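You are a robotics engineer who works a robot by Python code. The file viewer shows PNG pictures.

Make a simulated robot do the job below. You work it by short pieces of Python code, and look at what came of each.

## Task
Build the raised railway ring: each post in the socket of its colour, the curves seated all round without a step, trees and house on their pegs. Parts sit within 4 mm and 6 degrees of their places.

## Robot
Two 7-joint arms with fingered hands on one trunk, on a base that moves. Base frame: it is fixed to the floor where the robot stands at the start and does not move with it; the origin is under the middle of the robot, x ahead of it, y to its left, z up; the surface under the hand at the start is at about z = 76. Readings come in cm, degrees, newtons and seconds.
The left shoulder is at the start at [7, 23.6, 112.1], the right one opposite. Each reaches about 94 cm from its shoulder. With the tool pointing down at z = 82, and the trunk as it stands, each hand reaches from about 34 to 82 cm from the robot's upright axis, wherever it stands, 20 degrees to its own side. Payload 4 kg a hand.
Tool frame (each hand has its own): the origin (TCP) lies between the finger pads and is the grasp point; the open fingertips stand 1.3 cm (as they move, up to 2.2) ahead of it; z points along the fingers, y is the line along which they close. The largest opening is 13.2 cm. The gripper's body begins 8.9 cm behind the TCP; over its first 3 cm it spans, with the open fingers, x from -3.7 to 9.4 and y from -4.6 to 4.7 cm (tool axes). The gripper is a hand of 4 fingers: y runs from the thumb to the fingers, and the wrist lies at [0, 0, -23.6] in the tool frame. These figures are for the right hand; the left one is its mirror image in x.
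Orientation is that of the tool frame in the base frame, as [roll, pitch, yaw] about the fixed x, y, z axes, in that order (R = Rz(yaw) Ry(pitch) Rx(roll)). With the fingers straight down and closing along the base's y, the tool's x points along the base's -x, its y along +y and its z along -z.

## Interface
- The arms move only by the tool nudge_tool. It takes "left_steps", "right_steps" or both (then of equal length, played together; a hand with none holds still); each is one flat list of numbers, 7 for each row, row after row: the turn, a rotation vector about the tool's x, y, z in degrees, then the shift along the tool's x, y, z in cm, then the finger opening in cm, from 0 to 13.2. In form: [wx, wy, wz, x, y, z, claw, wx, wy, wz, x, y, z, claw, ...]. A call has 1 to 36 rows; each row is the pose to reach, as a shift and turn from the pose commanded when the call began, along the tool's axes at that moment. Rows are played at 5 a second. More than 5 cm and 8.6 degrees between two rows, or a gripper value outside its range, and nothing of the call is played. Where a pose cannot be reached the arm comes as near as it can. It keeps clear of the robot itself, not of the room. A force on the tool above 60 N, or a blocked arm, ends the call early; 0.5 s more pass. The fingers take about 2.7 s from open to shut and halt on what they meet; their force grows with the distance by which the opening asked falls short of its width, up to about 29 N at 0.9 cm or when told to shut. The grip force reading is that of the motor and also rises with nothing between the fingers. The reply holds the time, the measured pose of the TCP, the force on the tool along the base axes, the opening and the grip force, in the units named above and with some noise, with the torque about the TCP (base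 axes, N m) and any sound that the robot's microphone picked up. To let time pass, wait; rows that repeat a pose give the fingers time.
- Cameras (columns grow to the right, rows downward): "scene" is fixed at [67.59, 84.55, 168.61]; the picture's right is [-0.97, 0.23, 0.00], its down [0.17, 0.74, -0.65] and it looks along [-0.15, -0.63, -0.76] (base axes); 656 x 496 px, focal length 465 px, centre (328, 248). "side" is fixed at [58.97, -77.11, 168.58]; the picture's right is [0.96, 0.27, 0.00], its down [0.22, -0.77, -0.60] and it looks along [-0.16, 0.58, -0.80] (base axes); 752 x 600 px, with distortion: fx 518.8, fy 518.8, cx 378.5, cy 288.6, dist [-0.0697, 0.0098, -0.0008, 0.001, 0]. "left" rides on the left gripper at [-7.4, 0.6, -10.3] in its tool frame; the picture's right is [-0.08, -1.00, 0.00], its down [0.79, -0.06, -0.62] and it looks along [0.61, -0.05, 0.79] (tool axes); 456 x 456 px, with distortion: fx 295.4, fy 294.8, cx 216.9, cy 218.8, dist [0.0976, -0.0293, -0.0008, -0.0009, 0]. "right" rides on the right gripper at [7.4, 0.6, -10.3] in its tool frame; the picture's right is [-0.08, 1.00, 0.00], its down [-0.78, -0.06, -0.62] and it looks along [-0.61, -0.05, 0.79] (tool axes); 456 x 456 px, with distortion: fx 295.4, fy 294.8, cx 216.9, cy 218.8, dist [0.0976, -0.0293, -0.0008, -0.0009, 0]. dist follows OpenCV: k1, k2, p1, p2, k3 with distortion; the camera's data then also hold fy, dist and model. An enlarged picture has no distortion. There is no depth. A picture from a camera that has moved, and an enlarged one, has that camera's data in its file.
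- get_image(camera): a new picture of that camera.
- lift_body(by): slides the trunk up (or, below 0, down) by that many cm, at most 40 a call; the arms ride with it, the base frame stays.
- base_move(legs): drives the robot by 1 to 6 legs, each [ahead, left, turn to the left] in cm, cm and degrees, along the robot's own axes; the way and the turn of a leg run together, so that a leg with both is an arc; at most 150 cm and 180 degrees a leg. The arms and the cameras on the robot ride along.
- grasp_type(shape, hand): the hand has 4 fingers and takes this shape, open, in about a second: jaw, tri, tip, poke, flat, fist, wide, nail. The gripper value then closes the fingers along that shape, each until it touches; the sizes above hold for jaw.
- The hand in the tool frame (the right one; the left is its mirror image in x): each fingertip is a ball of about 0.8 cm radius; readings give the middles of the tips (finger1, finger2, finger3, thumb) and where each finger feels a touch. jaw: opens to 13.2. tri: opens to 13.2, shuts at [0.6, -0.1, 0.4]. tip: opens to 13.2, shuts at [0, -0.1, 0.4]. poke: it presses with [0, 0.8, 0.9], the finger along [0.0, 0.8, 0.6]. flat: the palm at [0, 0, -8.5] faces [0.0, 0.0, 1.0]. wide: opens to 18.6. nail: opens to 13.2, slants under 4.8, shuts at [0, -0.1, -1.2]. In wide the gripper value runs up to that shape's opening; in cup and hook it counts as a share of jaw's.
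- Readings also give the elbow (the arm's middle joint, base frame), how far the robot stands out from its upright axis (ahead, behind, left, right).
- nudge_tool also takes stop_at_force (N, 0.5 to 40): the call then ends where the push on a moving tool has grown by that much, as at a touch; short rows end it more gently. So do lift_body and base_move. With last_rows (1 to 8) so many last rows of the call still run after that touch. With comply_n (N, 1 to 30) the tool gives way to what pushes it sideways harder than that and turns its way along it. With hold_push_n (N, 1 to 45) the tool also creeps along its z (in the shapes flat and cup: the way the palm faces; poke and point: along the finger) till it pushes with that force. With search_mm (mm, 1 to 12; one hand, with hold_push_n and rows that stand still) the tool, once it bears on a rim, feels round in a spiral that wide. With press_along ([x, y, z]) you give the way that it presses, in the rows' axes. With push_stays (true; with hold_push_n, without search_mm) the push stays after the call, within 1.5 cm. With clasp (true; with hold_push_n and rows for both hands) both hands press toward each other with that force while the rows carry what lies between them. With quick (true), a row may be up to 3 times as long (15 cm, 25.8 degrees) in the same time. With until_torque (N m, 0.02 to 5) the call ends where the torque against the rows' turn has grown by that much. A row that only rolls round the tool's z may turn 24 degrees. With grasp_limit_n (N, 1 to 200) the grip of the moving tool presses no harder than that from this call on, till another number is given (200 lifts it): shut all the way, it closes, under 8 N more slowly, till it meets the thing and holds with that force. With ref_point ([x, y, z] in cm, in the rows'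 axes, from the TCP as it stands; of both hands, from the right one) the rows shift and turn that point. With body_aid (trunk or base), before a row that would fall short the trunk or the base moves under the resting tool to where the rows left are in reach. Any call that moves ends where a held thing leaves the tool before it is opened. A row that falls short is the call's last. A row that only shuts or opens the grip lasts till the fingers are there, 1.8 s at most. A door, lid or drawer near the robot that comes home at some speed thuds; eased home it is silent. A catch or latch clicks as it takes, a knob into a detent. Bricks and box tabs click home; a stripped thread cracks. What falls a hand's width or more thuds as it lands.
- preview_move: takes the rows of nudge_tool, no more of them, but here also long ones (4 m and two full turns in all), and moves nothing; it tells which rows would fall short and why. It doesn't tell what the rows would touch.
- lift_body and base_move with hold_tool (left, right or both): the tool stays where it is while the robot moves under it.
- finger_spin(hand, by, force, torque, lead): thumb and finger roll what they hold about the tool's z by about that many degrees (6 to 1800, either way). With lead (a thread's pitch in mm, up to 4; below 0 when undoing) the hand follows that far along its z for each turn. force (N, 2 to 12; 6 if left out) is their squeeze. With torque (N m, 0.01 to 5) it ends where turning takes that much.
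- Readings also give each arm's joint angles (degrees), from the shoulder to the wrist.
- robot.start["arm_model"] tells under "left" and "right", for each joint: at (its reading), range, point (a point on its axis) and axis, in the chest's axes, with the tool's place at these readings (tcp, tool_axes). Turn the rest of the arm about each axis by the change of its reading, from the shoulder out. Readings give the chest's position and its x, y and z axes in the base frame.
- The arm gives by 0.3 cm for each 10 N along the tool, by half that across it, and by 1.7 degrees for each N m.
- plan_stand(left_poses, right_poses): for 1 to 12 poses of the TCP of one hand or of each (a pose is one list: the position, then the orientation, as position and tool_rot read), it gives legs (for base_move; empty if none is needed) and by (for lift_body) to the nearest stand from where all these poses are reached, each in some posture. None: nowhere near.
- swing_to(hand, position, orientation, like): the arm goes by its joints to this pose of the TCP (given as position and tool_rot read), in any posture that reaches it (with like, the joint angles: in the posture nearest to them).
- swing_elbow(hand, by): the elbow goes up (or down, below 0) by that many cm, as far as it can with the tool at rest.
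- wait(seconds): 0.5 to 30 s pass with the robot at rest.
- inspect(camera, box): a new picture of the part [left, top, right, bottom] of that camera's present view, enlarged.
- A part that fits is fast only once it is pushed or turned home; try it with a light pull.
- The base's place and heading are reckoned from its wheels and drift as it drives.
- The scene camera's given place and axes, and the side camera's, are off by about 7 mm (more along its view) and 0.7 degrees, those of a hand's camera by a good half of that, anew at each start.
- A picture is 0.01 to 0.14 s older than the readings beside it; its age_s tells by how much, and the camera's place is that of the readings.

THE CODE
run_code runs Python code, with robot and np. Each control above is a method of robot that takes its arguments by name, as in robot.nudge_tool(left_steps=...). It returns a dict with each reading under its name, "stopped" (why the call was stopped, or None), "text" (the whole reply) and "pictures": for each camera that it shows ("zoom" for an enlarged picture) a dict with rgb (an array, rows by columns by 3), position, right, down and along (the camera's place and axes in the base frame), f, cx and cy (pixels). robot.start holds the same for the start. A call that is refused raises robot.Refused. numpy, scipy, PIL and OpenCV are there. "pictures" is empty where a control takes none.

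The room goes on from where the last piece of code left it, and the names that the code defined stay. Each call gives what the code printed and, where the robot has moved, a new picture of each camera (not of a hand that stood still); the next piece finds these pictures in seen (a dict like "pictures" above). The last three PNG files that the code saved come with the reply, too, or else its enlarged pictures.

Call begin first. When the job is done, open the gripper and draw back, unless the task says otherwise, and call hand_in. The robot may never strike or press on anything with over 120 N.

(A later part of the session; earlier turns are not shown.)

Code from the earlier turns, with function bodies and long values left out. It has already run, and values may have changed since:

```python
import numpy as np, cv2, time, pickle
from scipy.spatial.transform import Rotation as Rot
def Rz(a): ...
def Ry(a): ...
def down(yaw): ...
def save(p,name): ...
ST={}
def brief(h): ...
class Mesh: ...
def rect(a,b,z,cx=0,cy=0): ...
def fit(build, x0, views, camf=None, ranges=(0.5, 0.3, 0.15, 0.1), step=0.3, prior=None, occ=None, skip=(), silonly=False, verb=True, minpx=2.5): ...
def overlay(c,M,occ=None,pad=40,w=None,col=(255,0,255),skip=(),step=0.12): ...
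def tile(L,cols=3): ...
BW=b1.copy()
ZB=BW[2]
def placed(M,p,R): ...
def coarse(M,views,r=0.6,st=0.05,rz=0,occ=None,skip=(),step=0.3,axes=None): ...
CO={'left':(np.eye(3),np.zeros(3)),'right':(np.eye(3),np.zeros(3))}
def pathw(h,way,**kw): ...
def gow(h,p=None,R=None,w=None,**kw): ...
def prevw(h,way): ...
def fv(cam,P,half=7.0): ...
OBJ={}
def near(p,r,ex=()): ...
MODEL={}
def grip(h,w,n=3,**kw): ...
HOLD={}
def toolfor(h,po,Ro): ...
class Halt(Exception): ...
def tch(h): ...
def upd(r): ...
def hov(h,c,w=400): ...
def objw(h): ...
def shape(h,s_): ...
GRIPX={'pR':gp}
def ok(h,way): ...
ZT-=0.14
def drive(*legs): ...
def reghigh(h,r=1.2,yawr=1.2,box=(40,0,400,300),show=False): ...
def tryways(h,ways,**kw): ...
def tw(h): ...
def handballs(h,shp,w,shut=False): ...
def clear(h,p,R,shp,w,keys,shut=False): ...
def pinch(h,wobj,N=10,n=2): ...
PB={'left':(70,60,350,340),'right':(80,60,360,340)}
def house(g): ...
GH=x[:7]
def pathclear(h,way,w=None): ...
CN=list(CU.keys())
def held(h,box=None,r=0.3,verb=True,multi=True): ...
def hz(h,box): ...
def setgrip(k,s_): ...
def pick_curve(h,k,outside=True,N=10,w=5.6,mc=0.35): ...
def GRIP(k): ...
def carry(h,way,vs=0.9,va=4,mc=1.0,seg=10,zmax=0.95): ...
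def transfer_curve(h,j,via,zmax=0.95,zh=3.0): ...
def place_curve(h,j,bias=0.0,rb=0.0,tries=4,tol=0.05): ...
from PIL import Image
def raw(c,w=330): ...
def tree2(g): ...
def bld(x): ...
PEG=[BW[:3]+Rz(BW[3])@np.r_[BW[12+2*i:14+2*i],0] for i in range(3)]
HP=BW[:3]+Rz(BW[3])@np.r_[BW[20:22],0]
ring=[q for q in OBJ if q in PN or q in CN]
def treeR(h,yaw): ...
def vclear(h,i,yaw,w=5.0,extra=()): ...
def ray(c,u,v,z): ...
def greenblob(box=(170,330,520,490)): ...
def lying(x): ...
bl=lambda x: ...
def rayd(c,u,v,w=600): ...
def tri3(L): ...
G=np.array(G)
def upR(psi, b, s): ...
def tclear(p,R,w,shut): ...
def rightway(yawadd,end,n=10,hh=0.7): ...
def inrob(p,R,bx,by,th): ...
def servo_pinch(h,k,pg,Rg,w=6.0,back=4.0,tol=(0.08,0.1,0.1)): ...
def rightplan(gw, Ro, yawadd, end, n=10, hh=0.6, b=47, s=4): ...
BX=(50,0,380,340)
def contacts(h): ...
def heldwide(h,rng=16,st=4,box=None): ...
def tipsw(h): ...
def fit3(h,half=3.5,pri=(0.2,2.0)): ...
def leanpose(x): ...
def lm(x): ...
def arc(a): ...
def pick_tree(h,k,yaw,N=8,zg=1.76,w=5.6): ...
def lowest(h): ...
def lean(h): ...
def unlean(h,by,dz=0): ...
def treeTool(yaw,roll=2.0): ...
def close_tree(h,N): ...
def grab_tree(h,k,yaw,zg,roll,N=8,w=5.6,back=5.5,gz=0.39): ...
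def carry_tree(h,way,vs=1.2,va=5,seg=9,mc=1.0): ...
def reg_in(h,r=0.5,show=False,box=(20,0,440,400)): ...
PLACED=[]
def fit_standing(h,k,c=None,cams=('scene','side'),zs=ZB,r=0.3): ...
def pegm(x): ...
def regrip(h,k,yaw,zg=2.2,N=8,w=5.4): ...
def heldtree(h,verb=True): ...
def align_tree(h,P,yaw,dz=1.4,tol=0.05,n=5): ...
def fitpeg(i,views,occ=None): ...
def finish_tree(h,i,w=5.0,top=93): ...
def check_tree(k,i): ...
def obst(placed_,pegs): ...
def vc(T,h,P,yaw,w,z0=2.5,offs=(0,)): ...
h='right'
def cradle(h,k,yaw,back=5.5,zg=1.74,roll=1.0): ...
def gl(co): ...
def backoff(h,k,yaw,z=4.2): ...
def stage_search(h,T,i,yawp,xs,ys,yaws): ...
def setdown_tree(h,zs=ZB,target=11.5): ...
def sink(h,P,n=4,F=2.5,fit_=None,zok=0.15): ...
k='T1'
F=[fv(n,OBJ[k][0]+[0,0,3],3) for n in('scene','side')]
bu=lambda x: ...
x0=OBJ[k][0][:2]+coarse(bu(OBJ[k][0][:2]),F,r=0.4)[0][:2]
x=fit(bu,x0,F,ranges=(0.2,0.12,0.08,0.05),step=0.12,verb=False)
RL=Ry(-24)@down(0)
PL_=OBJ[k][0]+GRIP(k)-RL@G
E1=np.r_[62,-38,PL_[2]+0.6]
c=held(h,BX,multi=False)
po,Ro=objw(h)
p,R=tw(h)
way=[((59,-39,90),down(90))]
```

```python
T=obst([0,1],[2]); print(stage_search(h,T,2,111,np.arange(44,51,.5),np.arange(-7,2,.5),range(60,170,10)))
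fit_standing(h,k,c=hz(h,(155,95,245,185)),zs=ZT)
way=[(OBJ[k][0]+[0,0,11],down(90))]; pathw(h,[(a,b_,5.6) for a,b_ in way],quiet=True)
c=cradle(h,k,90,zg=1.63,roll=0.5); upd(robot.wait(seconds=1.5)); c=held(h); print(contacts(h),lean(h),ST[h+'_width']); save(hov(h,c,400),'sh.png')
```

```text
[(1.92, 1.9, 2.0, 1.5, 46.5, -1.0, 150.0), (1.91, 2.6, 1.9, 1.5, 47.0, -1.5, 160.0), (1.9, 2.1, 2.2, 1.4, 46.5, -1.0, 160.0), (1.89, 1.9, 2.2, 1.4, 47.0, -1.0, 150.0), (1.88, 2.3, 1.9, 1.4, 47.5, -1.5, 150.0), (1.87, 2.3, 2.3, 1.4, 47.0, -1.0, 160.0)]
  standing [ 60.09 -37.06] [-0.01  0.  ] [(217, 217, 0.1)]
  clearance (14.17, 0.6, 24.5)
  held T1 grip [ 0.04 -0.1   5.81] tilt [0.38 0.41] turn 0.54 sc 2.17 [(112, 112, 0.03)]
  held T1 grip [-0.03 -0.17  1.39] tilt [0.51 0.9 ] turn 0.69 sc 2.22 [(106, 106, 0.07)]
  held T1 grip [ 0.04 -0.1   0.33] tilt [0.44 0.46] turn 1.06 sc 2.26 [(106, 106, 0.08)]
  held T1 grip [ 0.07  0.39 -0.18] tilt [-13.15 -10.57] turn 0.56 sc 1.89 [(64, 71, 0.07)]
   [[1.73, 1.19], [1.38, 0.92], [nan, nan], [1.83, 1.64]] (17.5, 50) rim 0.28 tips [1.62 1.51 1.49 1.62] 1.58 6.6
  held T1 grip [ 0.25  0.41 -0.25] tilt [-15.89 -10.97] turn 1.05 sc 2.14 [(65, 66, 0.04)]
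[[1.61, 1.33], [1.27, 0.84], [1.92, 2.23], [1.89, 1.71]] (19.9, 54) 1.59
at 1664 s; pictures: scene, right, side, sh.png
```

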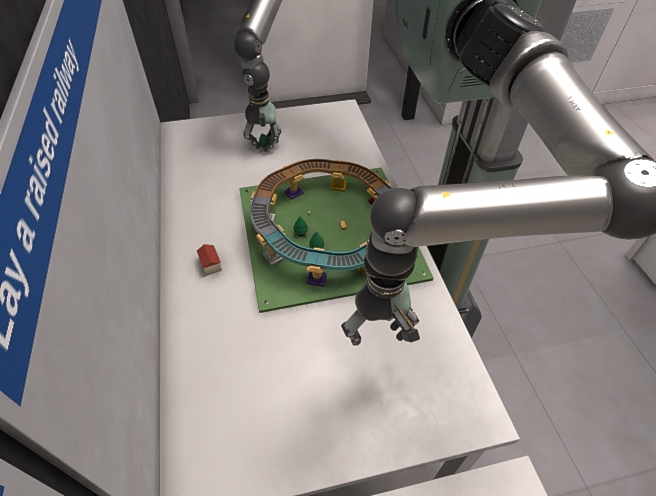

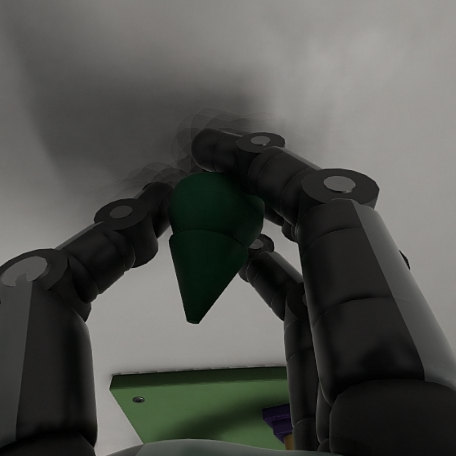

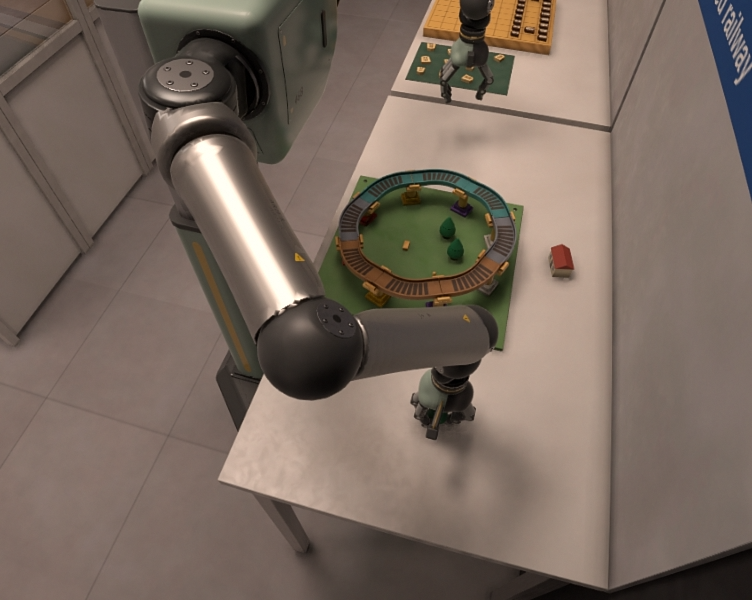

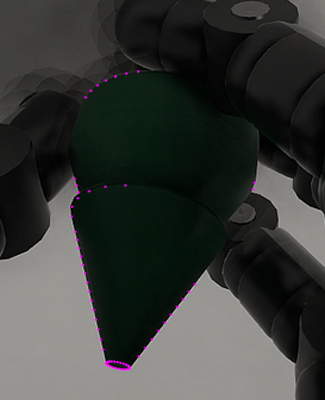

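```python
gow(h,tw(h)[0]+[0,0,0.7],None,vs=0.3,quiet=True); c=setdown_tree(h,ZT,target=12.3); HOLD.pop(h)
backoff(h,k,90); reghigh(h,r=0.5,yawr=0.3); fit_standing(h,k,zs=ZT)
def grab_tree(h,k,yaw,zg,roll,N=8,w=5.6,back=5.5,gz=0.39,gx=-0.05):
    GRIPX[k]=np.array([0,0,zg]); R=treeTool(yaw,roll); pg=OBJ[k][0]+GRIP(k)-R@np.array([gx,-0.14,gz])
    cl=clear(h,pg,R,'jaw',w,near(pg,30,[k]) or ring); print('  clearance',cl)
    if min(cl)<0.45: raise Halt('tight')
    ok(h,[(pg-R[:,2]*back,R),(pg,R)]); servo_pinch(h,k,pg,R,w=w,back=back,tol=(0.04,0.09,0.05)); close_tree(h,N)
c=cradle(h,k,90,back=2.0,zg=1.61,roll=0.5); upd(robot.wait(seconds=1.5)); c=held(h); print(contacts(h),lean(h),ST[h+'_width']); save(hov(h,c,400),'sh.png')
```

```text
held T1 grip [ 0.27  0.43 -0.25] tilt [-16.48 -11.09] turn 0.92 sc 2.17 [(65, 65, 0.06)]
   [[1.46, 1.3], [1.22, 0.84], [1.87, 2.28], [1.9, 1.7]] (20.5, 55)
  held T1 grip [ 0.28  0.43 -0.26] tilt [-16.72 -10.92] turn 1.01 sc 2.15 [(66, 66, 0.04)]
   (12.5, 55) 1.171961064912395 [2.14 2.18 2.58 2.61]
   tips above rim by 0.07
  ! ['stopped in row 8 (right hand): touch']
  held T1 grip [ 0.27  0.41 -0.26] tilt [-16.29 -11.42] turn 1.36 sc 2.17 [(67, 67, 0.06)]
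   (12.6, 53) 0.21939829635923047 [1.06 1.21 1.63 1.64]
   [-0.6, -1.6, 4.6] [[2.82, 4.15, 1.38], [nan, nan, nan], [nan, nan, nan], [nan, nan, nan]]
  held T1 grip [0.58 0.53 0.3 ] tilt [-6.31 -3.76] turn -0.17 sc 2.24 [(113, 113, 0.03)]
  stands [ 59.38 -37.72   0.04] (0.1, 100) [0.76 0.64 1.92]
  register right d= [ 0.1   0.08 -0.06  0.19] ztot -0.03 score 2.31 [(71, 71, 0.05)]
  standing [ 59.38 -37.72] [0.01 0.  ] [(194, 194, 0.06)]
  clearance (14.55, 0.58, 25.2)
  held T1 grip [-0.09 -0.12  2.32] tilt [0.38 0.79] turn -0.63 sc 2.21 [(108, 108, 0.04)]
  held T1 grip [ 0.02 -0.15  1.31] tilt [0.45 0.79] turn -0.32 sc 2.26 [(107, 107, 0.05)]
  held T1 grip [-0.1  -0.17  0.3 ] tilt [0.34 0.79] turn 0.25 sc 2.21 [(108, 108, 0.05)]
  held T1 grip [-0.04 -0.09  0.36] tilt [0.35 0.54] turn -0.03 sc 2.22 [(107, 107, 0.05)]
  held T1 grip [ 0.37  0.53 -0.25] tilt [ 10.9  -12.72] turn -0.18 sc 1.85 [(65, 69, 0.09)]
   [[1.38, 1.6], [1.13, 0.69], [2.14, 1.36], [1.96, 1.63]] (17.3, -40) rim 0.38 tips [1.62 1.5  1.58 1.68] 1.78 6.1
  held T1 grip [ 0.3   0.46 -0.2 ] tilt [ 11.88 -11.86] turn 1.33 sc 1.87 [(63, 67, 0.09)]
[[1.46, 1.77], [1.22, 0.68], [2.09, 1.44], [1.99, 1.75]] (17.3, -45) 1.73
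at 1706 s; pictures: scene, right, side, sh.png
```

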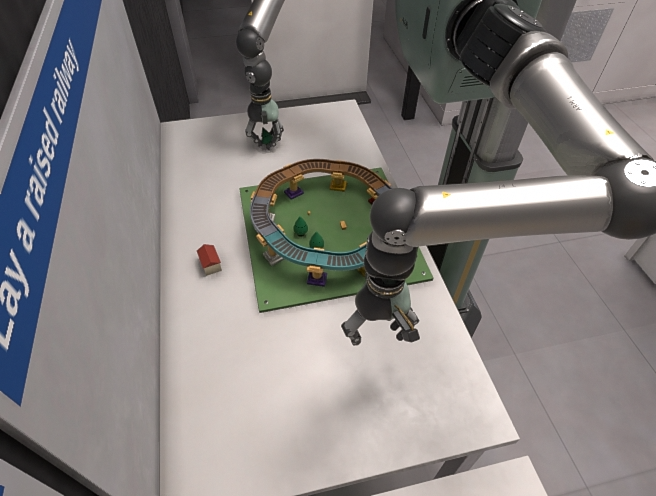

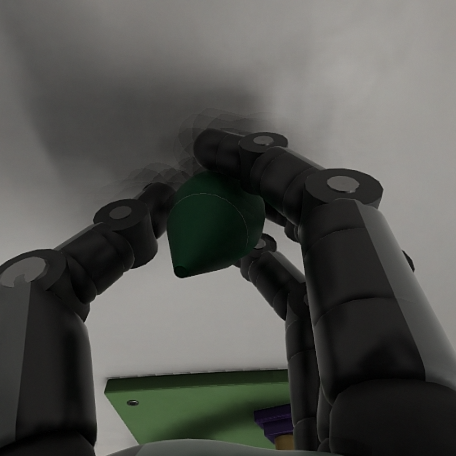

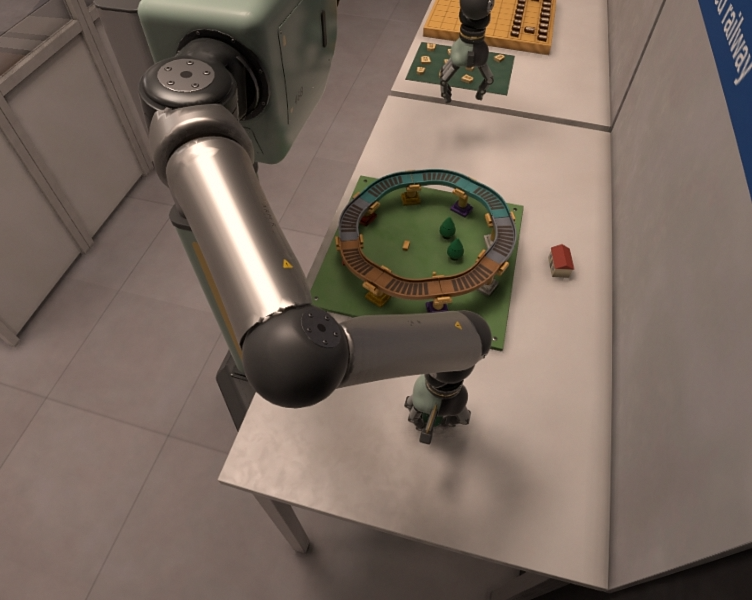

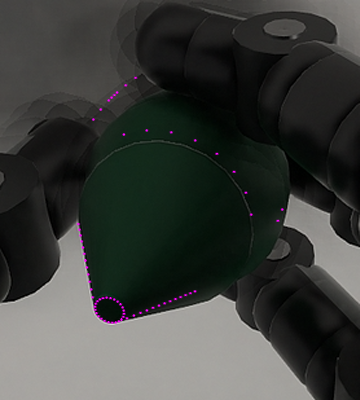

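```python
def setpose(h,g,tx,ty):
    k=HOLD[h][0]; u=np.array([np.sin(np.radians(tx)),np.sin(np.radians(ty)),0]); u[2]=-np.sqrt(1-u@u); a=np.cross([0,1,0],u); a/=np.linalg.norm(a); A=np.c_[a,np.cross(u,a),u]; HOLD[h]=(k,np.array(g)-A@GRIP(k),A)
upd(robot.wait(seconds=1.0)); setpose(h,[-0.28,0.43,-0.25],17,-11); c=held(h,r=0.3); c=held(h,r=0.15); print(contacts(h),lean(h),lowest(h)-ZT,tipsw(h)[:,2]-ZT)
fit3(h); print(lean(h)); save(tile([hov(h,c,350),fit3.ims[1]]),'sh.png')
```

```text
held T1 grip [-0.2   0.48 -0.23] tilt [ 16.91 -12.38] turn -0.98 sc 2.22 [(72, 72, 0.02)]
  held T1 grip [-0.2   0.48 -0.23] tilt [ 16.91 -12.36] turn -1.31 sc 2.25 [(72, 72, 0.03)]
[[1.84, 2.05], [1.19, 0.85], [1.64, 1.36], [1.88, 1.88]] (21.6, -53) 0.33202171430524174 [1.53 1.5  1.58 1.69]
  fit3 [-0.07 -0.08  0.06  0.01  0.01 -0.01 -0.23  0.03  0.29] [(96, 96, 0.03), (86, 86, 0.09), (0, 0, 0)] tilt [ 16.95 -12.49] bottom [-0.66  0.84  1.26]
(21.7, -53)
at 1709 s; pictures: scene, side, sh.png
```

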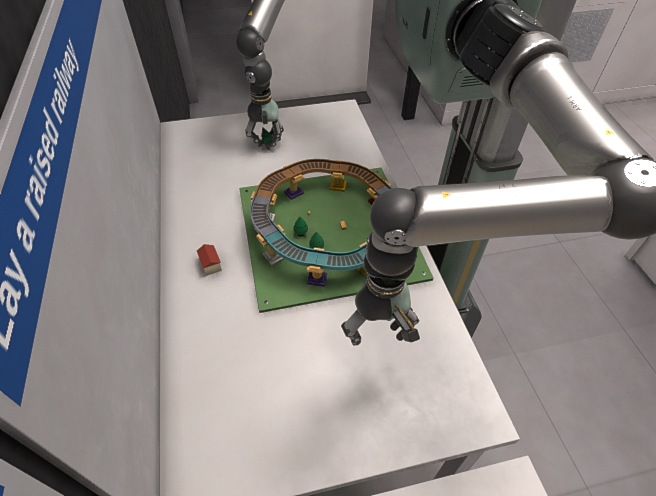

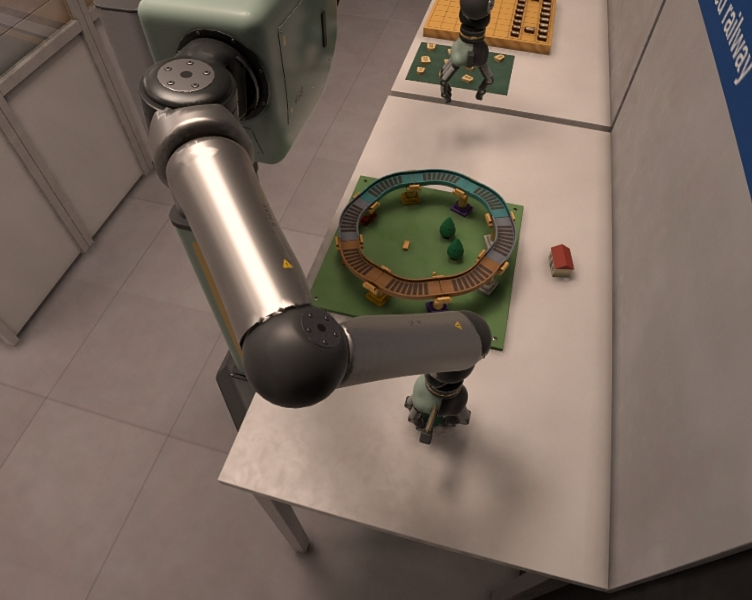

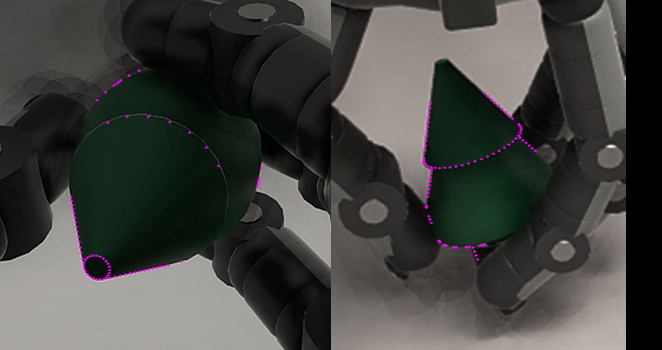

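```python
t_,A_=HOLD[h][1:]; S2=handballs(h,'jaw',2.0); S6=handballs(h,'jaw',6.0); S4=handballs(h,'jaw',3.6); B=[]
def cl_(S,p,R): return (T.query(S[:,:3]@R.T+p)[0]-S[:,3]).min()
for x_ in np.arange(44,50,.5):
  for y_ in np.arange(-6,2,.5):
    for yaw in range(80,170,10):
        P=np.array([x_,y_,ZB]); R=down(yaw); u_=(R@A_)[:,2]; ax=np.cross(u_,[0,0,1.]); Rr=Rot.from_rotvec(ax/np.linalg.norm(ax)*np.radians(9)).as_matrix()@R
        Q=P+(R@t_)*[1,1,0]; ps=Q+[0,0,0.25]-Rr@t_
        if T.query(Q+[0,0,0.7])[0]<2.8: continue
        a=min(cl_(S2,P+[0,0,z],R) for z in np.arange(3,13,1.5)); b=min(cl_(S2,ps+[0,0,2.6],Rr),cl_(S6,ps,Rr),cl_(S6,Q+[0,0,2.5],R),cl_(S6,Q+[0,0,4.2],R))
        c_=min(cl_(S4,Q+(PEG[2]-Q)*t+[0,0,4],down(yaw+(111-yaw)*t)) for t in np.linspace(0,1,5)); B.append((round(min(a,b,c_+0.5),2),round(a,1),round(b,1),round(c_,1),x_,y_,yaw,ps,Rr))
B.sort(key=lambda b:-b[0]); print([tuple(map(float,b[:7])) for b in B[:8]])
for b in B[:10]:
    x_,y_,YS=b[4:7]; p,R=tw(h); z=p[2]+2.5
    way=[(np.r_[p[:2],z],R),(np.r_[49,-30,z],down((90+YS)/2)),((47.5,-27,89.3),down(YS)),((x_,y_,89.3),down(YS)),((x_,y_,81.5),down(YS))]
    t=prevw(h,way+[(b[7],b[8]),(PEG[2]+[0,0,4],down(111)),(PEG[2]+[0,0,2],down(111)),(PEG[2]+[0,0,14],down(111))]); print(b[4:7],t[:120])
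    if 'every row' in t: break
else: raise Halt('reach')
c=carry_tree(h,way); save(hov(h,c,300),'sh.png')
```

```text
[(1.97, 2.3, 2.0, 1.5, 47.0, -1.5, 150.0), (1.95, 1.9, 2.1, 1.9, 46.0, -3.0, 110.0), (1.94, 1.9, 2.0, 1.9, 46.5, -3.0, 110.0), (1.93, 2.6, 2.1, 1.4, 47.0, -1.5, 160.0), (1.9, 1.9, 2.0, 1.6, 47.0, -1.5, 140.0), (1.9, 2.3, 2.2, 1.4, 47.5, -1.5, 150.0), (1.9, 2.2, 2.2, 1.4, 47.5, -1.5, 160.0), (1.89, 2.1, 1.9, 1.4, 48.0, -2.0, 150.0)]
(np.float64(47.0), np.float64(-1.5), 150) every row is in reach
  path clearance [2.4, 2.3, 27.1]
   [ 53.7 -33.5  80.4] moved 0.02 0.3 sc 2.32 1.77 7.9
   [ 48.2 -28.5  84.8] moved 0.02 1.0 sc 2.17 1.55 8.2
   [ 47.4 -21.2  89.3] moved 0.03 1.0 sc 2.18 1.55 8.2
   [ 47.2 -10.8  89.3] moved 0.02 0.7 sc 2.19 1.48 7.8
   [47.  -1.5 88.2] moved 0.03 0.9 sc 2.22 1.49 8.0
   [47.  -1.5 81.5] moved 0.07 0.8 sc 2.16 1.49 8.3
at 1725 s; pictures: scene, right, side, sh.png
```

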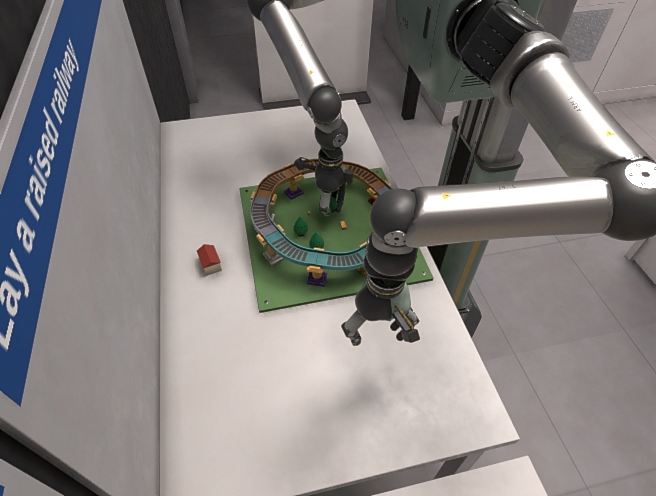

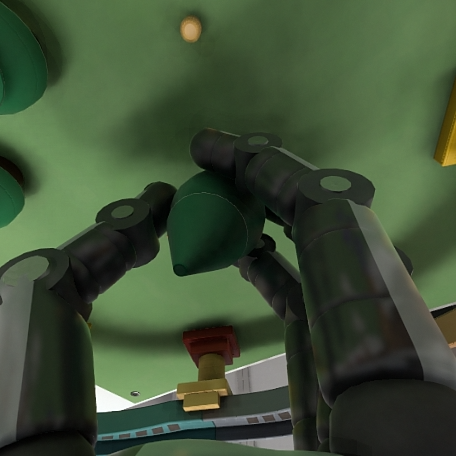

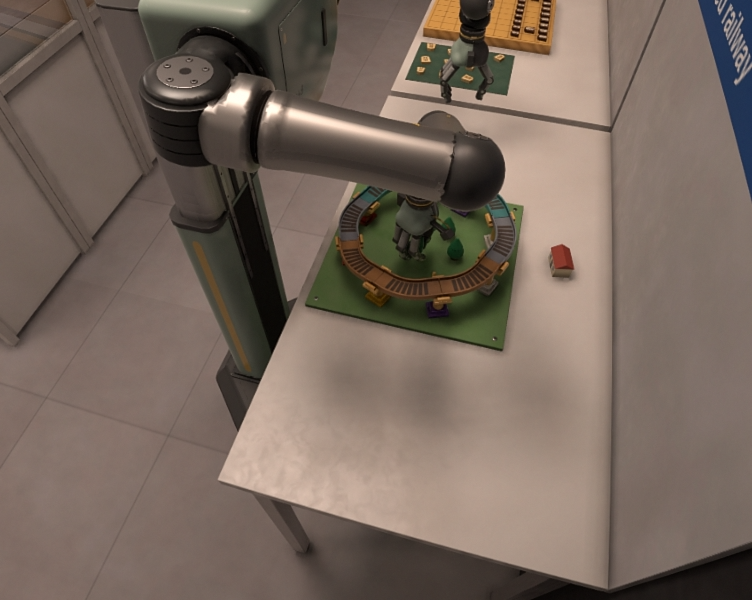

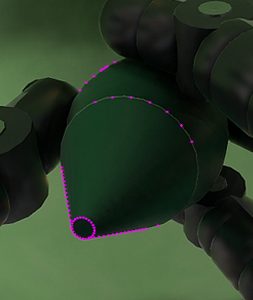

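```python
reg_in(h); c=setdown_tree(h,ZB,target=12.2); save(hov(h,c,400),'sh.png'); HOLD.pop(h)
```

```text
register right d= [-0.12 -0.2   0.02 -0.18] ztot -0.08 score 1.99 [(582, 592, 0.23)]
  held T1 grip [-0.12  0.54 -0.31] tilt [ 17.59 -13.06] turn 0.36 sc 2.23 [(68, 68, 0.06)]
   [[1.76, 1.96], [1.11, 0.67], [1.6, 1.07], [1.95, 1.7]] (21.9, 7)
  held T1 grip [-0.12  0.54 -0.31] tilt [ 17.61 -13.07] turn 0.31 sc 2.23 [(68, 68, 0.06)]
   (12.4, 6) 2.9568322383590697 [4.29 3.75 3.82 4.46]
   tips above rim by -0.11
  ! ['stopped in row 6 (right hand): touch']
  held T1 grip [-0.14  0.53 -0.28] tilt [ 17.18 -12.97] turn 0.33 sc 2.10 [(68, 68, 0.04)]
   (12.0, 7) 0.06080298091781344 [1.42 0.89 0.79 1.6 ]
   [0.5, 1.4, 3.9] [[nan, nan, nan], [nan, nan, nan], [-2.81, 3.8, 1.37], [nan, nan, nan]]
  held T1 grip [-0.47  0.89  0.4 ] tilt [ 7.98 -5.76] turn -27.83 sc 2.12 [(108, 108, 0.03)]
  stands [45.87 -2.26 -0.21] (0.2, -26) [-0.69  1.06  1.99]
at 1745 s; pictures: scene, right, side, sh.png
```

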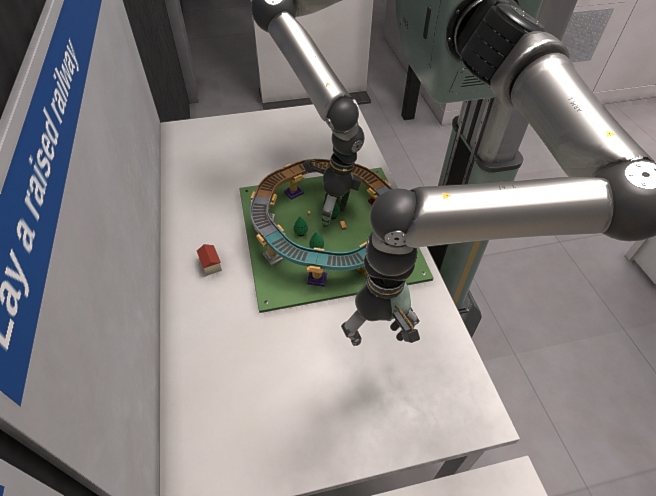

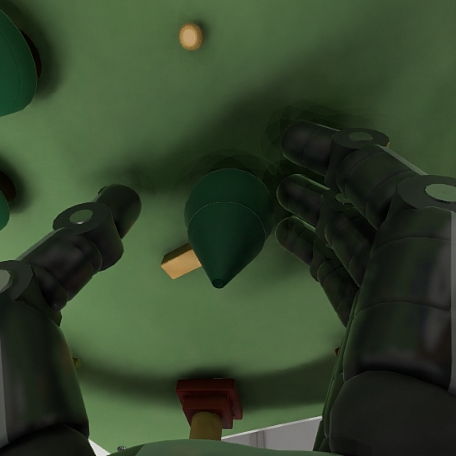

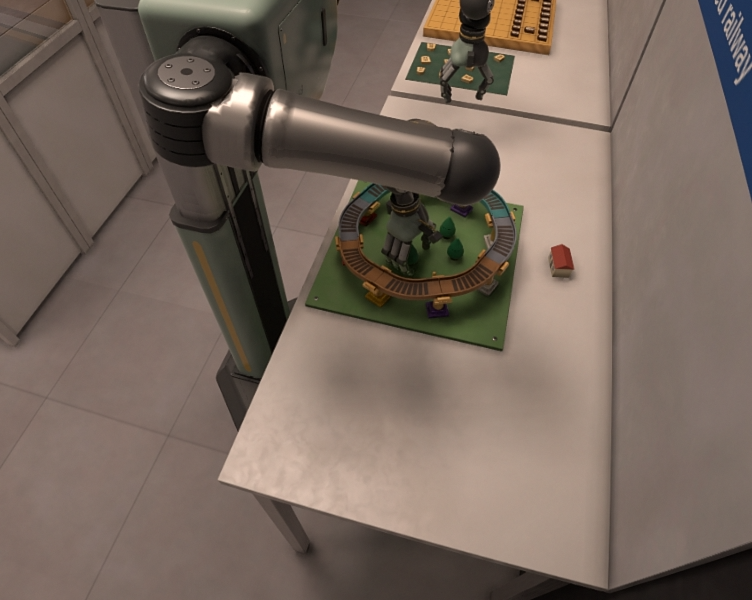

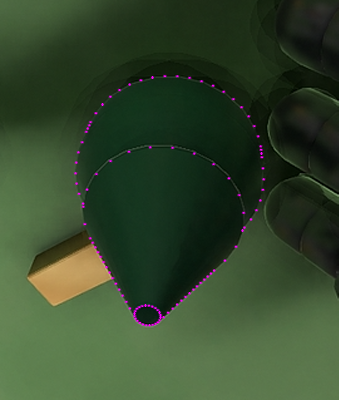

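```python
backoff(h,k,140); reg_in(h); fit_standing(h,k)
print([(y,round(cl_(S6,OBJ[k][0]+[0,0,2.5],down(y)),1)) for y in(110,120,130,140)])
c=regrip(h,k,135,zg=2.15)
if lean(h)[0]>3 or ST[h+'_width']<2.1: save(hov(h,c,400),'sh.png'); raise Halt('grip')
p,R=tw(h); gow(h,p+[0,0,1.45],None,vs=0.3,quiet=True); heldtree(h)
way=[toolfor(h,OBJ[k][0]+[1,-0.6,1.45],treeR(h,113)),toolfor(h,PEG[2]+[0,0,1.45],treeR(h,111))]; cl=pathclear(h,way); print(cl); ok(h,way)
if cl[0]<1.0: raise Halt('tight')
pathw(h,[(a,b_,None) for a,b_ in way],vs=0.7,va=4,quiet=True,stop_at_force=4)
align_tree(h,PEG[2],111); c=reg_in(h,r=0.2,show=True)
```

```text
register right d= [ 0.03  0.07  0.08 -0.04] ztot -0.00 score 2.00 [(768, 784, 0.24)]
  standing [45.83 -2.2 ] [-0.03  0.06] [(196, 196, 0.05)]
[(110, np.float64(2.0)), (120, np.float64(1.9)), (130, np.float64(1.5)), (140, np.float64(1.5))]
  clearance (1.72, 2.35, 39.5)
  register right d= [-0.12 -0.    0.06 -0.02] ztot 0.05 score 1.90 [(474, 500, 0.21)]
  standing [45.76 -2.15] [-0.07  0.04] [(190, 190, 0.06)]
   off [-0.   -0.06  0.05]
  held T1 grip [-0.01 -0.12  0.45] tilt [-1.31  1.74] turn -44.84 sc 1.97 [(74, 74, 0.04)]
   [[1.78, 2.09], [1.87, 2.16], [1.93, 2.16], [1.91, 2.28]] (1.5, 165) 2.44 5.7 [[2.25, 0.82, 0.49], [0.05, 2.38, 0.56], [-2.24, 1.03, 0.53], [-0.05, -2.75, 0.27]] [0.3, 0.6, -0.7]
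  held [-0.02 -0.12  0.45] [-1.23  1.7 ] sc 2.01 [(73, 73, 0.04)]
(np.float64(2.5), np.float64(3.6), np.float64(33.8))
  register right d= [ 0.14  0.02 -0.01  0.07] ztot 0.04 score 1.97 [(491, 513, 0.25)]
   align [ 0.14  0.03 -0.  ] (0.5, -70) [-0.02 -0.13  0.44]
  register right d= [ 0.03 -0.1  -0.03  0.02] ztot 0.02 score 2.07 [(461, 465, 0.26)]
   align [ 0.06 -0.1  -0.02] (0.1, 156) [-0.02 -0.13  0.44]
  register right d= [0.03 0.02 0.01 0.06] ztot 0.03 score 2.03 [(442, 455, 0.24)]
   align [0.04 0.   0.01] (0.1, -171) [-0.02 -0.13  0.44]
  register right d= [ 0.02  0.01 -0.    0.04] ztot 0.03 score 2.00 [(444, 458, 0.25)]
at 1769 s; pictures: scene, right, side, sh.png
```

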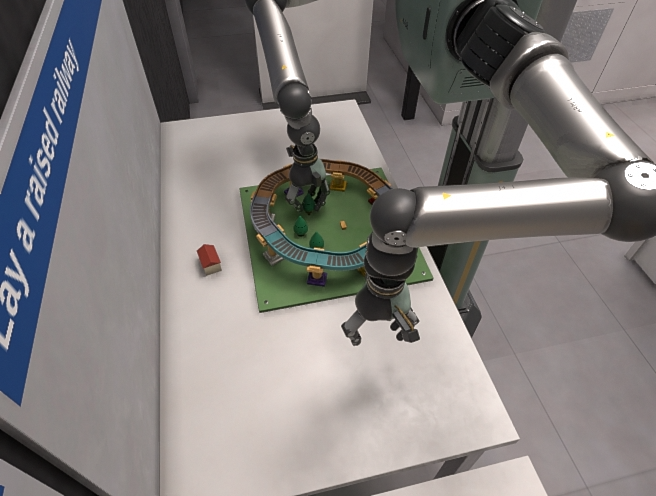

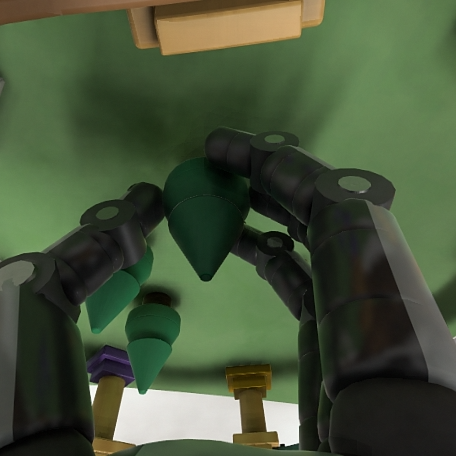

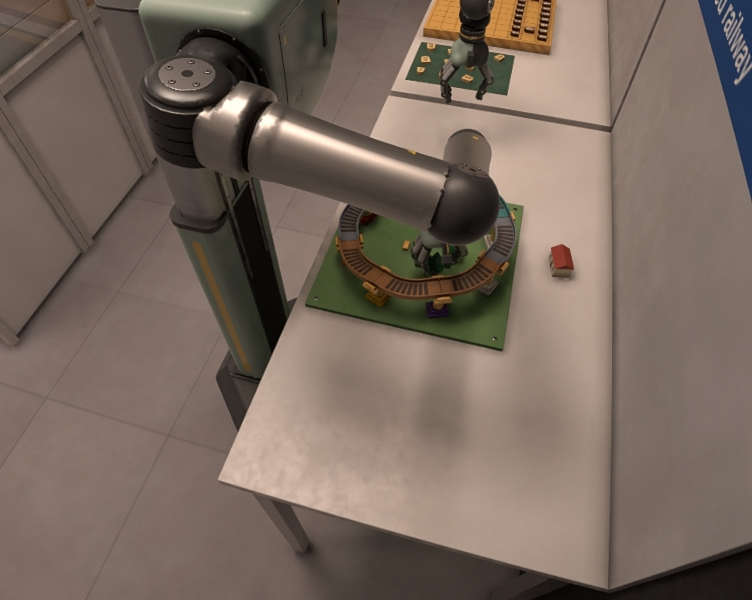

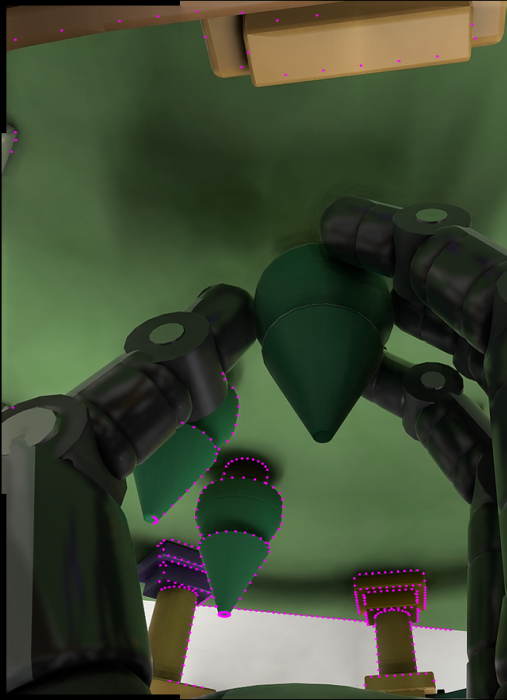

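```python
print(clear(h,tw(h)[0]-[0,0,1.5],tw(h)[1],'jaw',4.8,ring+PLACED))
r_=sink(h,PEG[2]); reg_in(h,r=0.25); print(r_,objw(h)[0]-PEG[2],lean(h),contacts(h)); Image.new('RGB',(8,8)).save('z.png')
```

```text
(2.05, 2.26, 33.2)
   z 1.41 F [ 0.06 -0.06  0.11]
  ! ['stopped in row 15 (right hand): touch']
  held [-0.   -0.14  0.44] [-0.69  1.11] sc 2.02 [(75, 75, 0.04)]
   z 0.14 F [ 0.07 -0.24  0.21]
  register right d= [-0.04 -0.08 -0.1  -0.1 ] ztot -0.07 score 2.04 [(393, 408, 0.31)]
True [ 0.01 -0.09  0.04] (0.3, 20) [[1.86, 2.12], [1.93, 2.14], [2.02, 2.13], [1.88, 2.19]]
at 1774 s; pictures: scene, right, side, z.png
```

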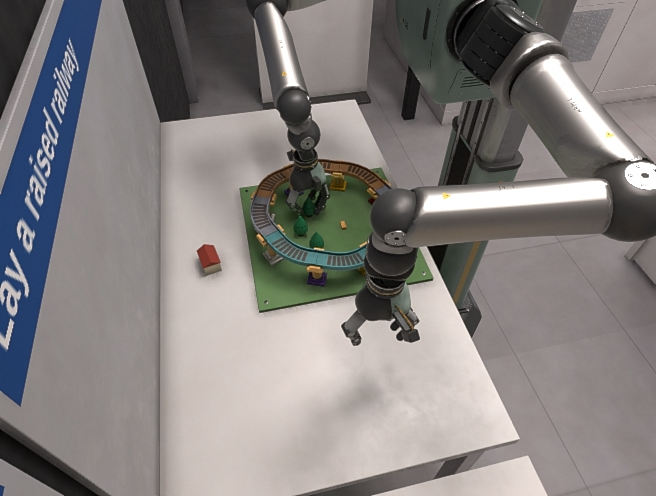

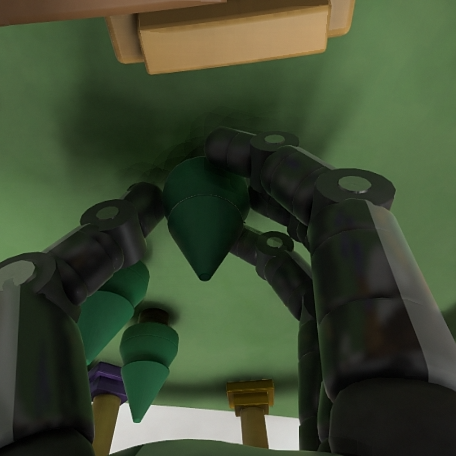

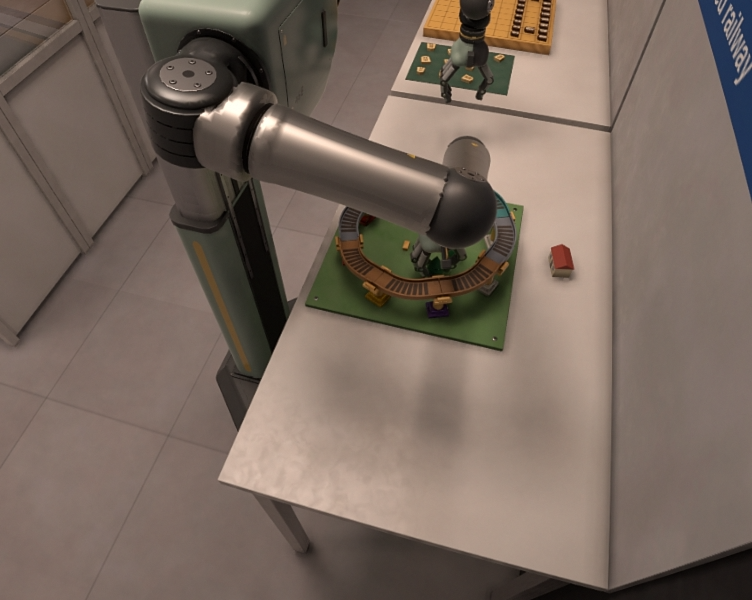

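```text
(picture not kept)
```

```python
ok(h,[(np.r_[tw(h)[0][:2],91],tw(h)[1])]); finish_tree(h,2,w=4.8,top=91)
tryways(h,[[((52,-20,91),down(105)),((46,-42,93),down(90)),((36,-62,95),down(90))],[((56,-20,91),down(100)),((46,-45,92),down(90)),((38,-62,93),down(90))]],quiet=True); grip(h,6.2)
ims=check_tree('T1',2)+check_tree('T2',0)+check_tree('T3',1)
po,Ro=OBJ['H']; F=[fv(n,po+[0,0,2],4) for n in('scene','side')]; yh=np.degrees(np.arctan2(Ro[1,0],Ro[0,0]))
bh=lambda x:placed(house(x[3:]),np.r_[x[:2],ZT],Rz(x[2]))
x=fit(bh,np.r_[po[:2],yh,GH],F,ranges=(0.15,0.1,0.06),step=0.15,verb=False,prior=lambda x:(x[3:]-GH)/0.2); print(x,fit.info); XH=x
save(tile(ims+[overlay(v,bh(x),w=330,pad=40,step=0.2) for v in F],4),'sh.png')
```

```text
! ['stopped in row 3 (right hand): touch']
   press 0.0 [0.25, -0.5, 1.14] [[1.84, 2.06], [1.91, 2.14], [1.98, 2.16], [1.87, 2.08]]
   way out (np.float64(0.7), 99, np.float64(33.3))
  tree T1 off [-0.04  0.04 -0.03] lean 0.1 [(123, 123, 0.13), (104, 104, 0.13)]
  tree T2 off [ 0.02  0.05 -0.02] lean 0.0 [(100, 100, 0.13), (121, 121, 0.12)]
  tree T3 off [-0.01  0.04 -0.03] lean 0.2 [(121, 121, 0.14), (122, 122, 0.12)]
[79.38  6.92 12.51  4.    5.83  3.3   4.49  6.31  3.24  4.69] [(305, 305, 0.27), (339, 344, 0.26)]
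at 1788 s; pictures: scene, right, side, sh.png
```

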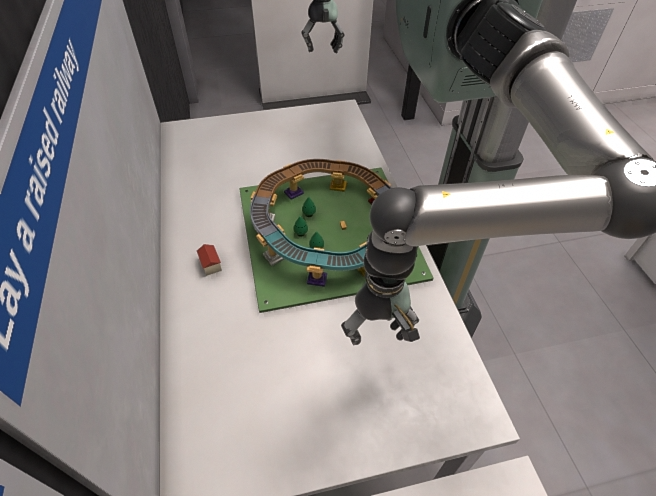

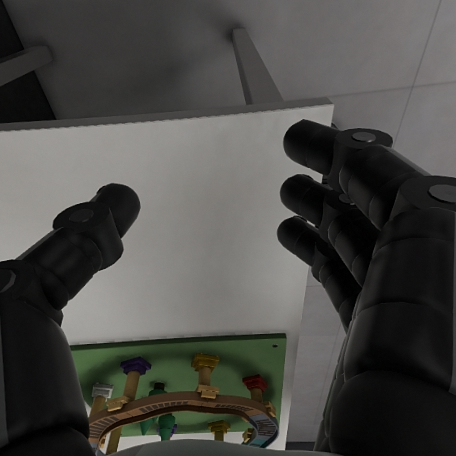

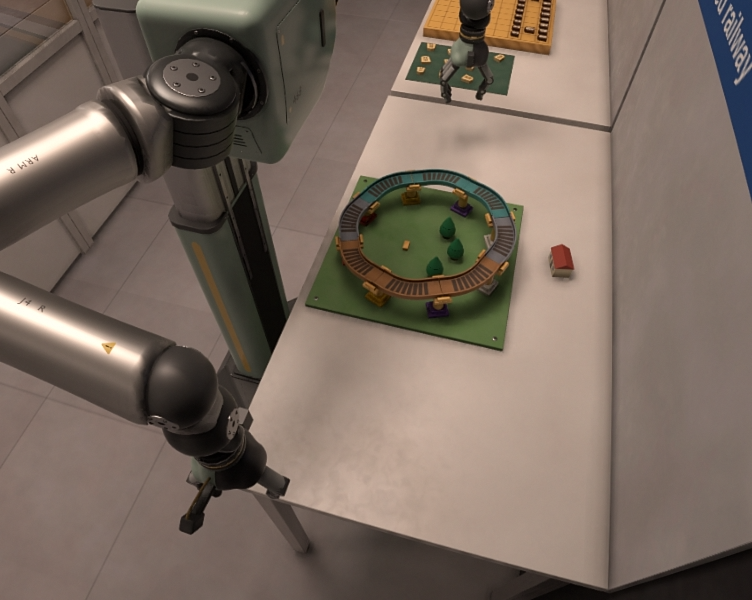

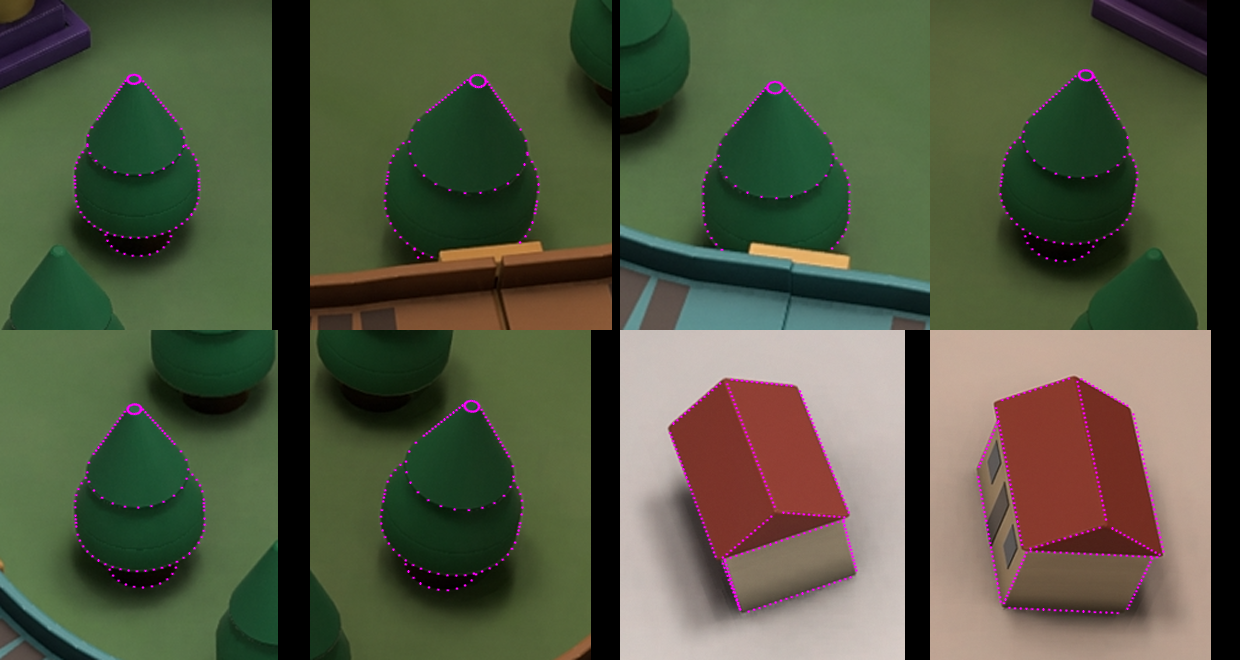

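```python
h='left'; k='H'; MODEL[k]=house(XH[3:]); OBJ[k]=(np.r_[XH[:2],ZT],Rz(XH[2])); GRIPX[k]=np.array([0,0,1.55])
def hpeg(x):
    M=Mesh(); M.loft([rect(x[3],x[4],0),rect(x[3],x[4],x[5])],tag='peg'); return placed(M,np.r_[x[:2],ZB],Rz(x[2]))
F=[fv(n,HP+[0,0,0.5],2) for n in('scene','side')]
xp=fit(hpeg,np.r_[HP[:2],BW[3],BW[22:25]],F,ranges=(0.1,0.07,0.05),step=0.08,verb=False); print(xp,fit.info)
ims=[overlay(v,hpeg(xp),w=330,pad=40,step=0.12) for v in F]
reghigh(h)
R=down(90+XH[2]); pg=OBJ[k][0]+GRIP(k)-R@G; print(pg,clear(h,pg,R,'jaw',6.2,ring))
way=[((66,30,93),down(100)),(pg+[0,0,13],R),(pg+[0,0,9],R)]; print(pathclear(h,way,6.2))
ok(h,way+[(pg,R),(pg+[0,0,12.5],R),((62,8,90.5),down(95)),(HP+[0,0,13.3],down(90.7)),(HP+[0,0,1.6],down(90.7))])
pathw(h,[(a,b_,6.2) for a,b_ in way],quiet=True); reghigh(h,r=0.6,yawr=0.5)
c=servo_pinch(h,k,pg,R,w=6.0,back=4.0,tol=(0.12,0.1,0.12)); save(tile(ims+[hov(h,c,330)]),'sh.png')
```

```text
[43.93  2.05  0.92  1.16  2.36  1.02] [(165, 165, 0.13), (165, 165, 0.09)]
  register left d= [-0.27  0.11  0.07  0.17] ztot 0.07 score 1.88 [(753, 799, 0.41)]
[79.27  6.89 77.93] (5.18, 0.63, 5.1)
(np.float64(5.5), 99, np.float64(5.1))
  register left d= [ 0.02 -0.14 -0.06 -0.31] ztot 0.01 score 1.97 [(163, 177, 0.19)]
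  held H grip [-0.04  0.03  4.51] tilt [ 0.37 -0.91] turn -0.12 sc 2.00 [(201, 211, 0.18)]
  held H grip [ 0.02 -0.11  1.54] tilt [ 0.09 -1.13] turn -0.25 sc 1.99 [(204, 213, 0.14)]
  held H grip [ 0.05 -0.21  0.44] tilt [ 0.49 -0.72] turn 0.27 sc 1.96 [(201, 210, 0.13)]
at 1800 s; pictures: scene, left, side, sh.png
```

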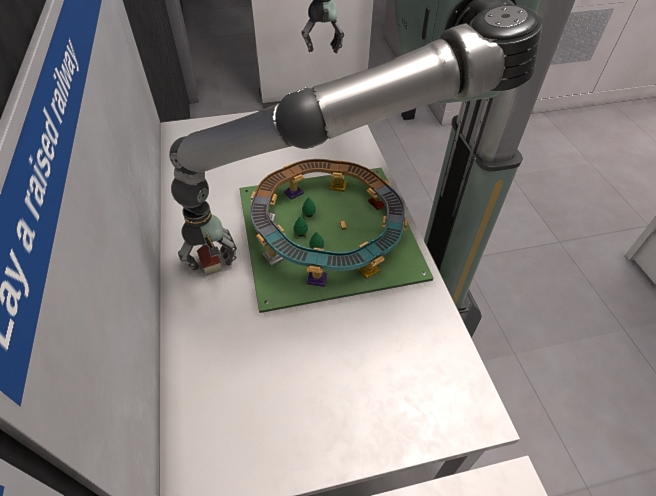

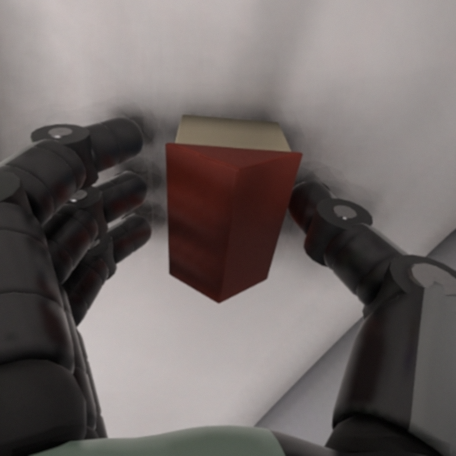

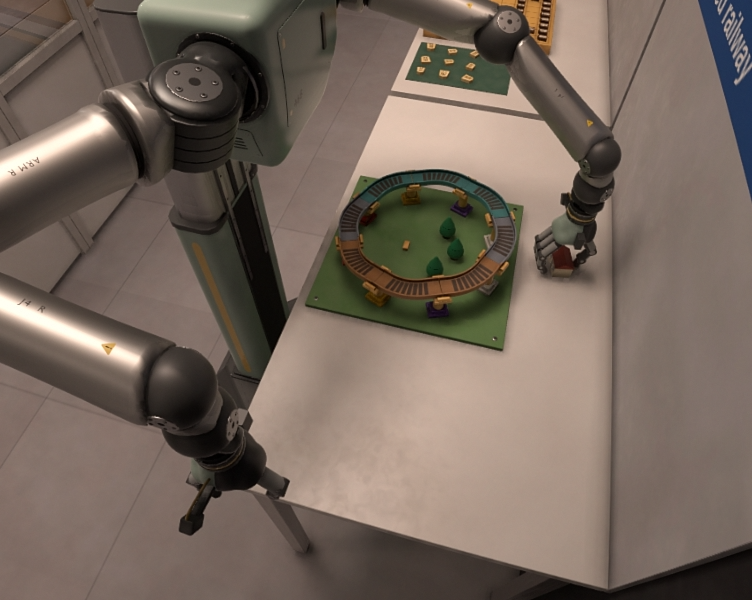

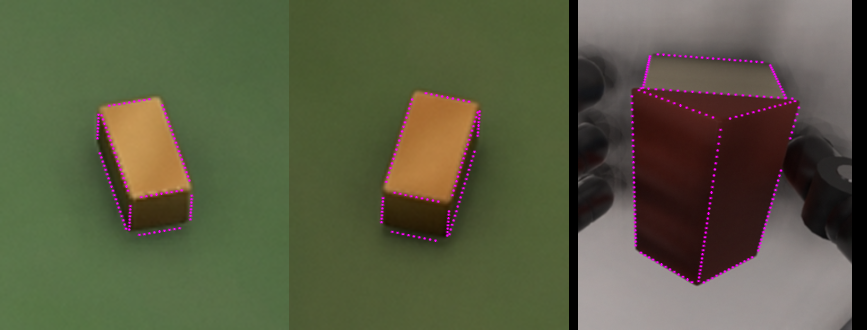

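```python
HPs=np.r_[xp[:2],ZB]; RH=Rz(0.75); PB0=dict(PB)
def hbox(h):
    if h in HOLD and (HOLD[h][0] in CN or HOLD[h][0]=='H'): return (50,0,380,330)
    return PB[h]
pinch(h,4.0,N=10,n=4); gow(h,tw(h)[0]+[0,0,0.9],None,vs=0.25,quiet=True); upd(robot.wait(seconds=0.5)); c=held(h); print(tch(h),ST[h+'_width'],ST[h+'_grip_force'])
p,R=tw(h); pt,Rt=toolfor(h,HPs+[0,0,3.0],RH)
way=[(np.r_[p[:2]+[-1,0],90.8],R),((62,8,90.8),down(95)),(np.r_[pt[:2],90.8],Rt),(pt,Rt)]
carry(h,way,vs=1.1,va=4,seg=10,zmax=1.5); c=held(h); save(hov(h,c,330),'sh.png')
```

```text
touch [[-2.3, 1.96, 0.52], [-0.03, 1.94, 0.46], [2.26, 2.02, 0.5], [-0.07, -2.0, 0.26]] 3.57 [-0.1, -0.4, 0.9]
  held H grip [0.05 0.03 0.43] tilt [ 0.16 -0.33] turn -0.02 sc 2.02 [(164, 167, 0.12)]
[[-2.34, 2.02, 0.48], [0.0, 2.0, 0.55], [2.3, 2.03, 0.5], [0.0, -1.97, 0.28]] 3.55 9.4
  path clearance (hand, load, wall) [2.5, 1.8, 6.6]
left p=[43.9   1.86 81.96] rot=[-179.7    0.   -89.5] F=[-0.5  0.  -0.8] M=[-0.01 -0.04  0.01] w=3.54 g=10.0 q=[  82   19 -123  125  -64  -26   13] grip [0.05 0.03 0.41]
  held H grip [0.05 0.03 0.41] tilt [ 0.47 -0.24] turn -0.01 sc 2.02 [(162, 167, 0.11)]
at 1822 s; pictures: scene, left, side, sh.png
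```

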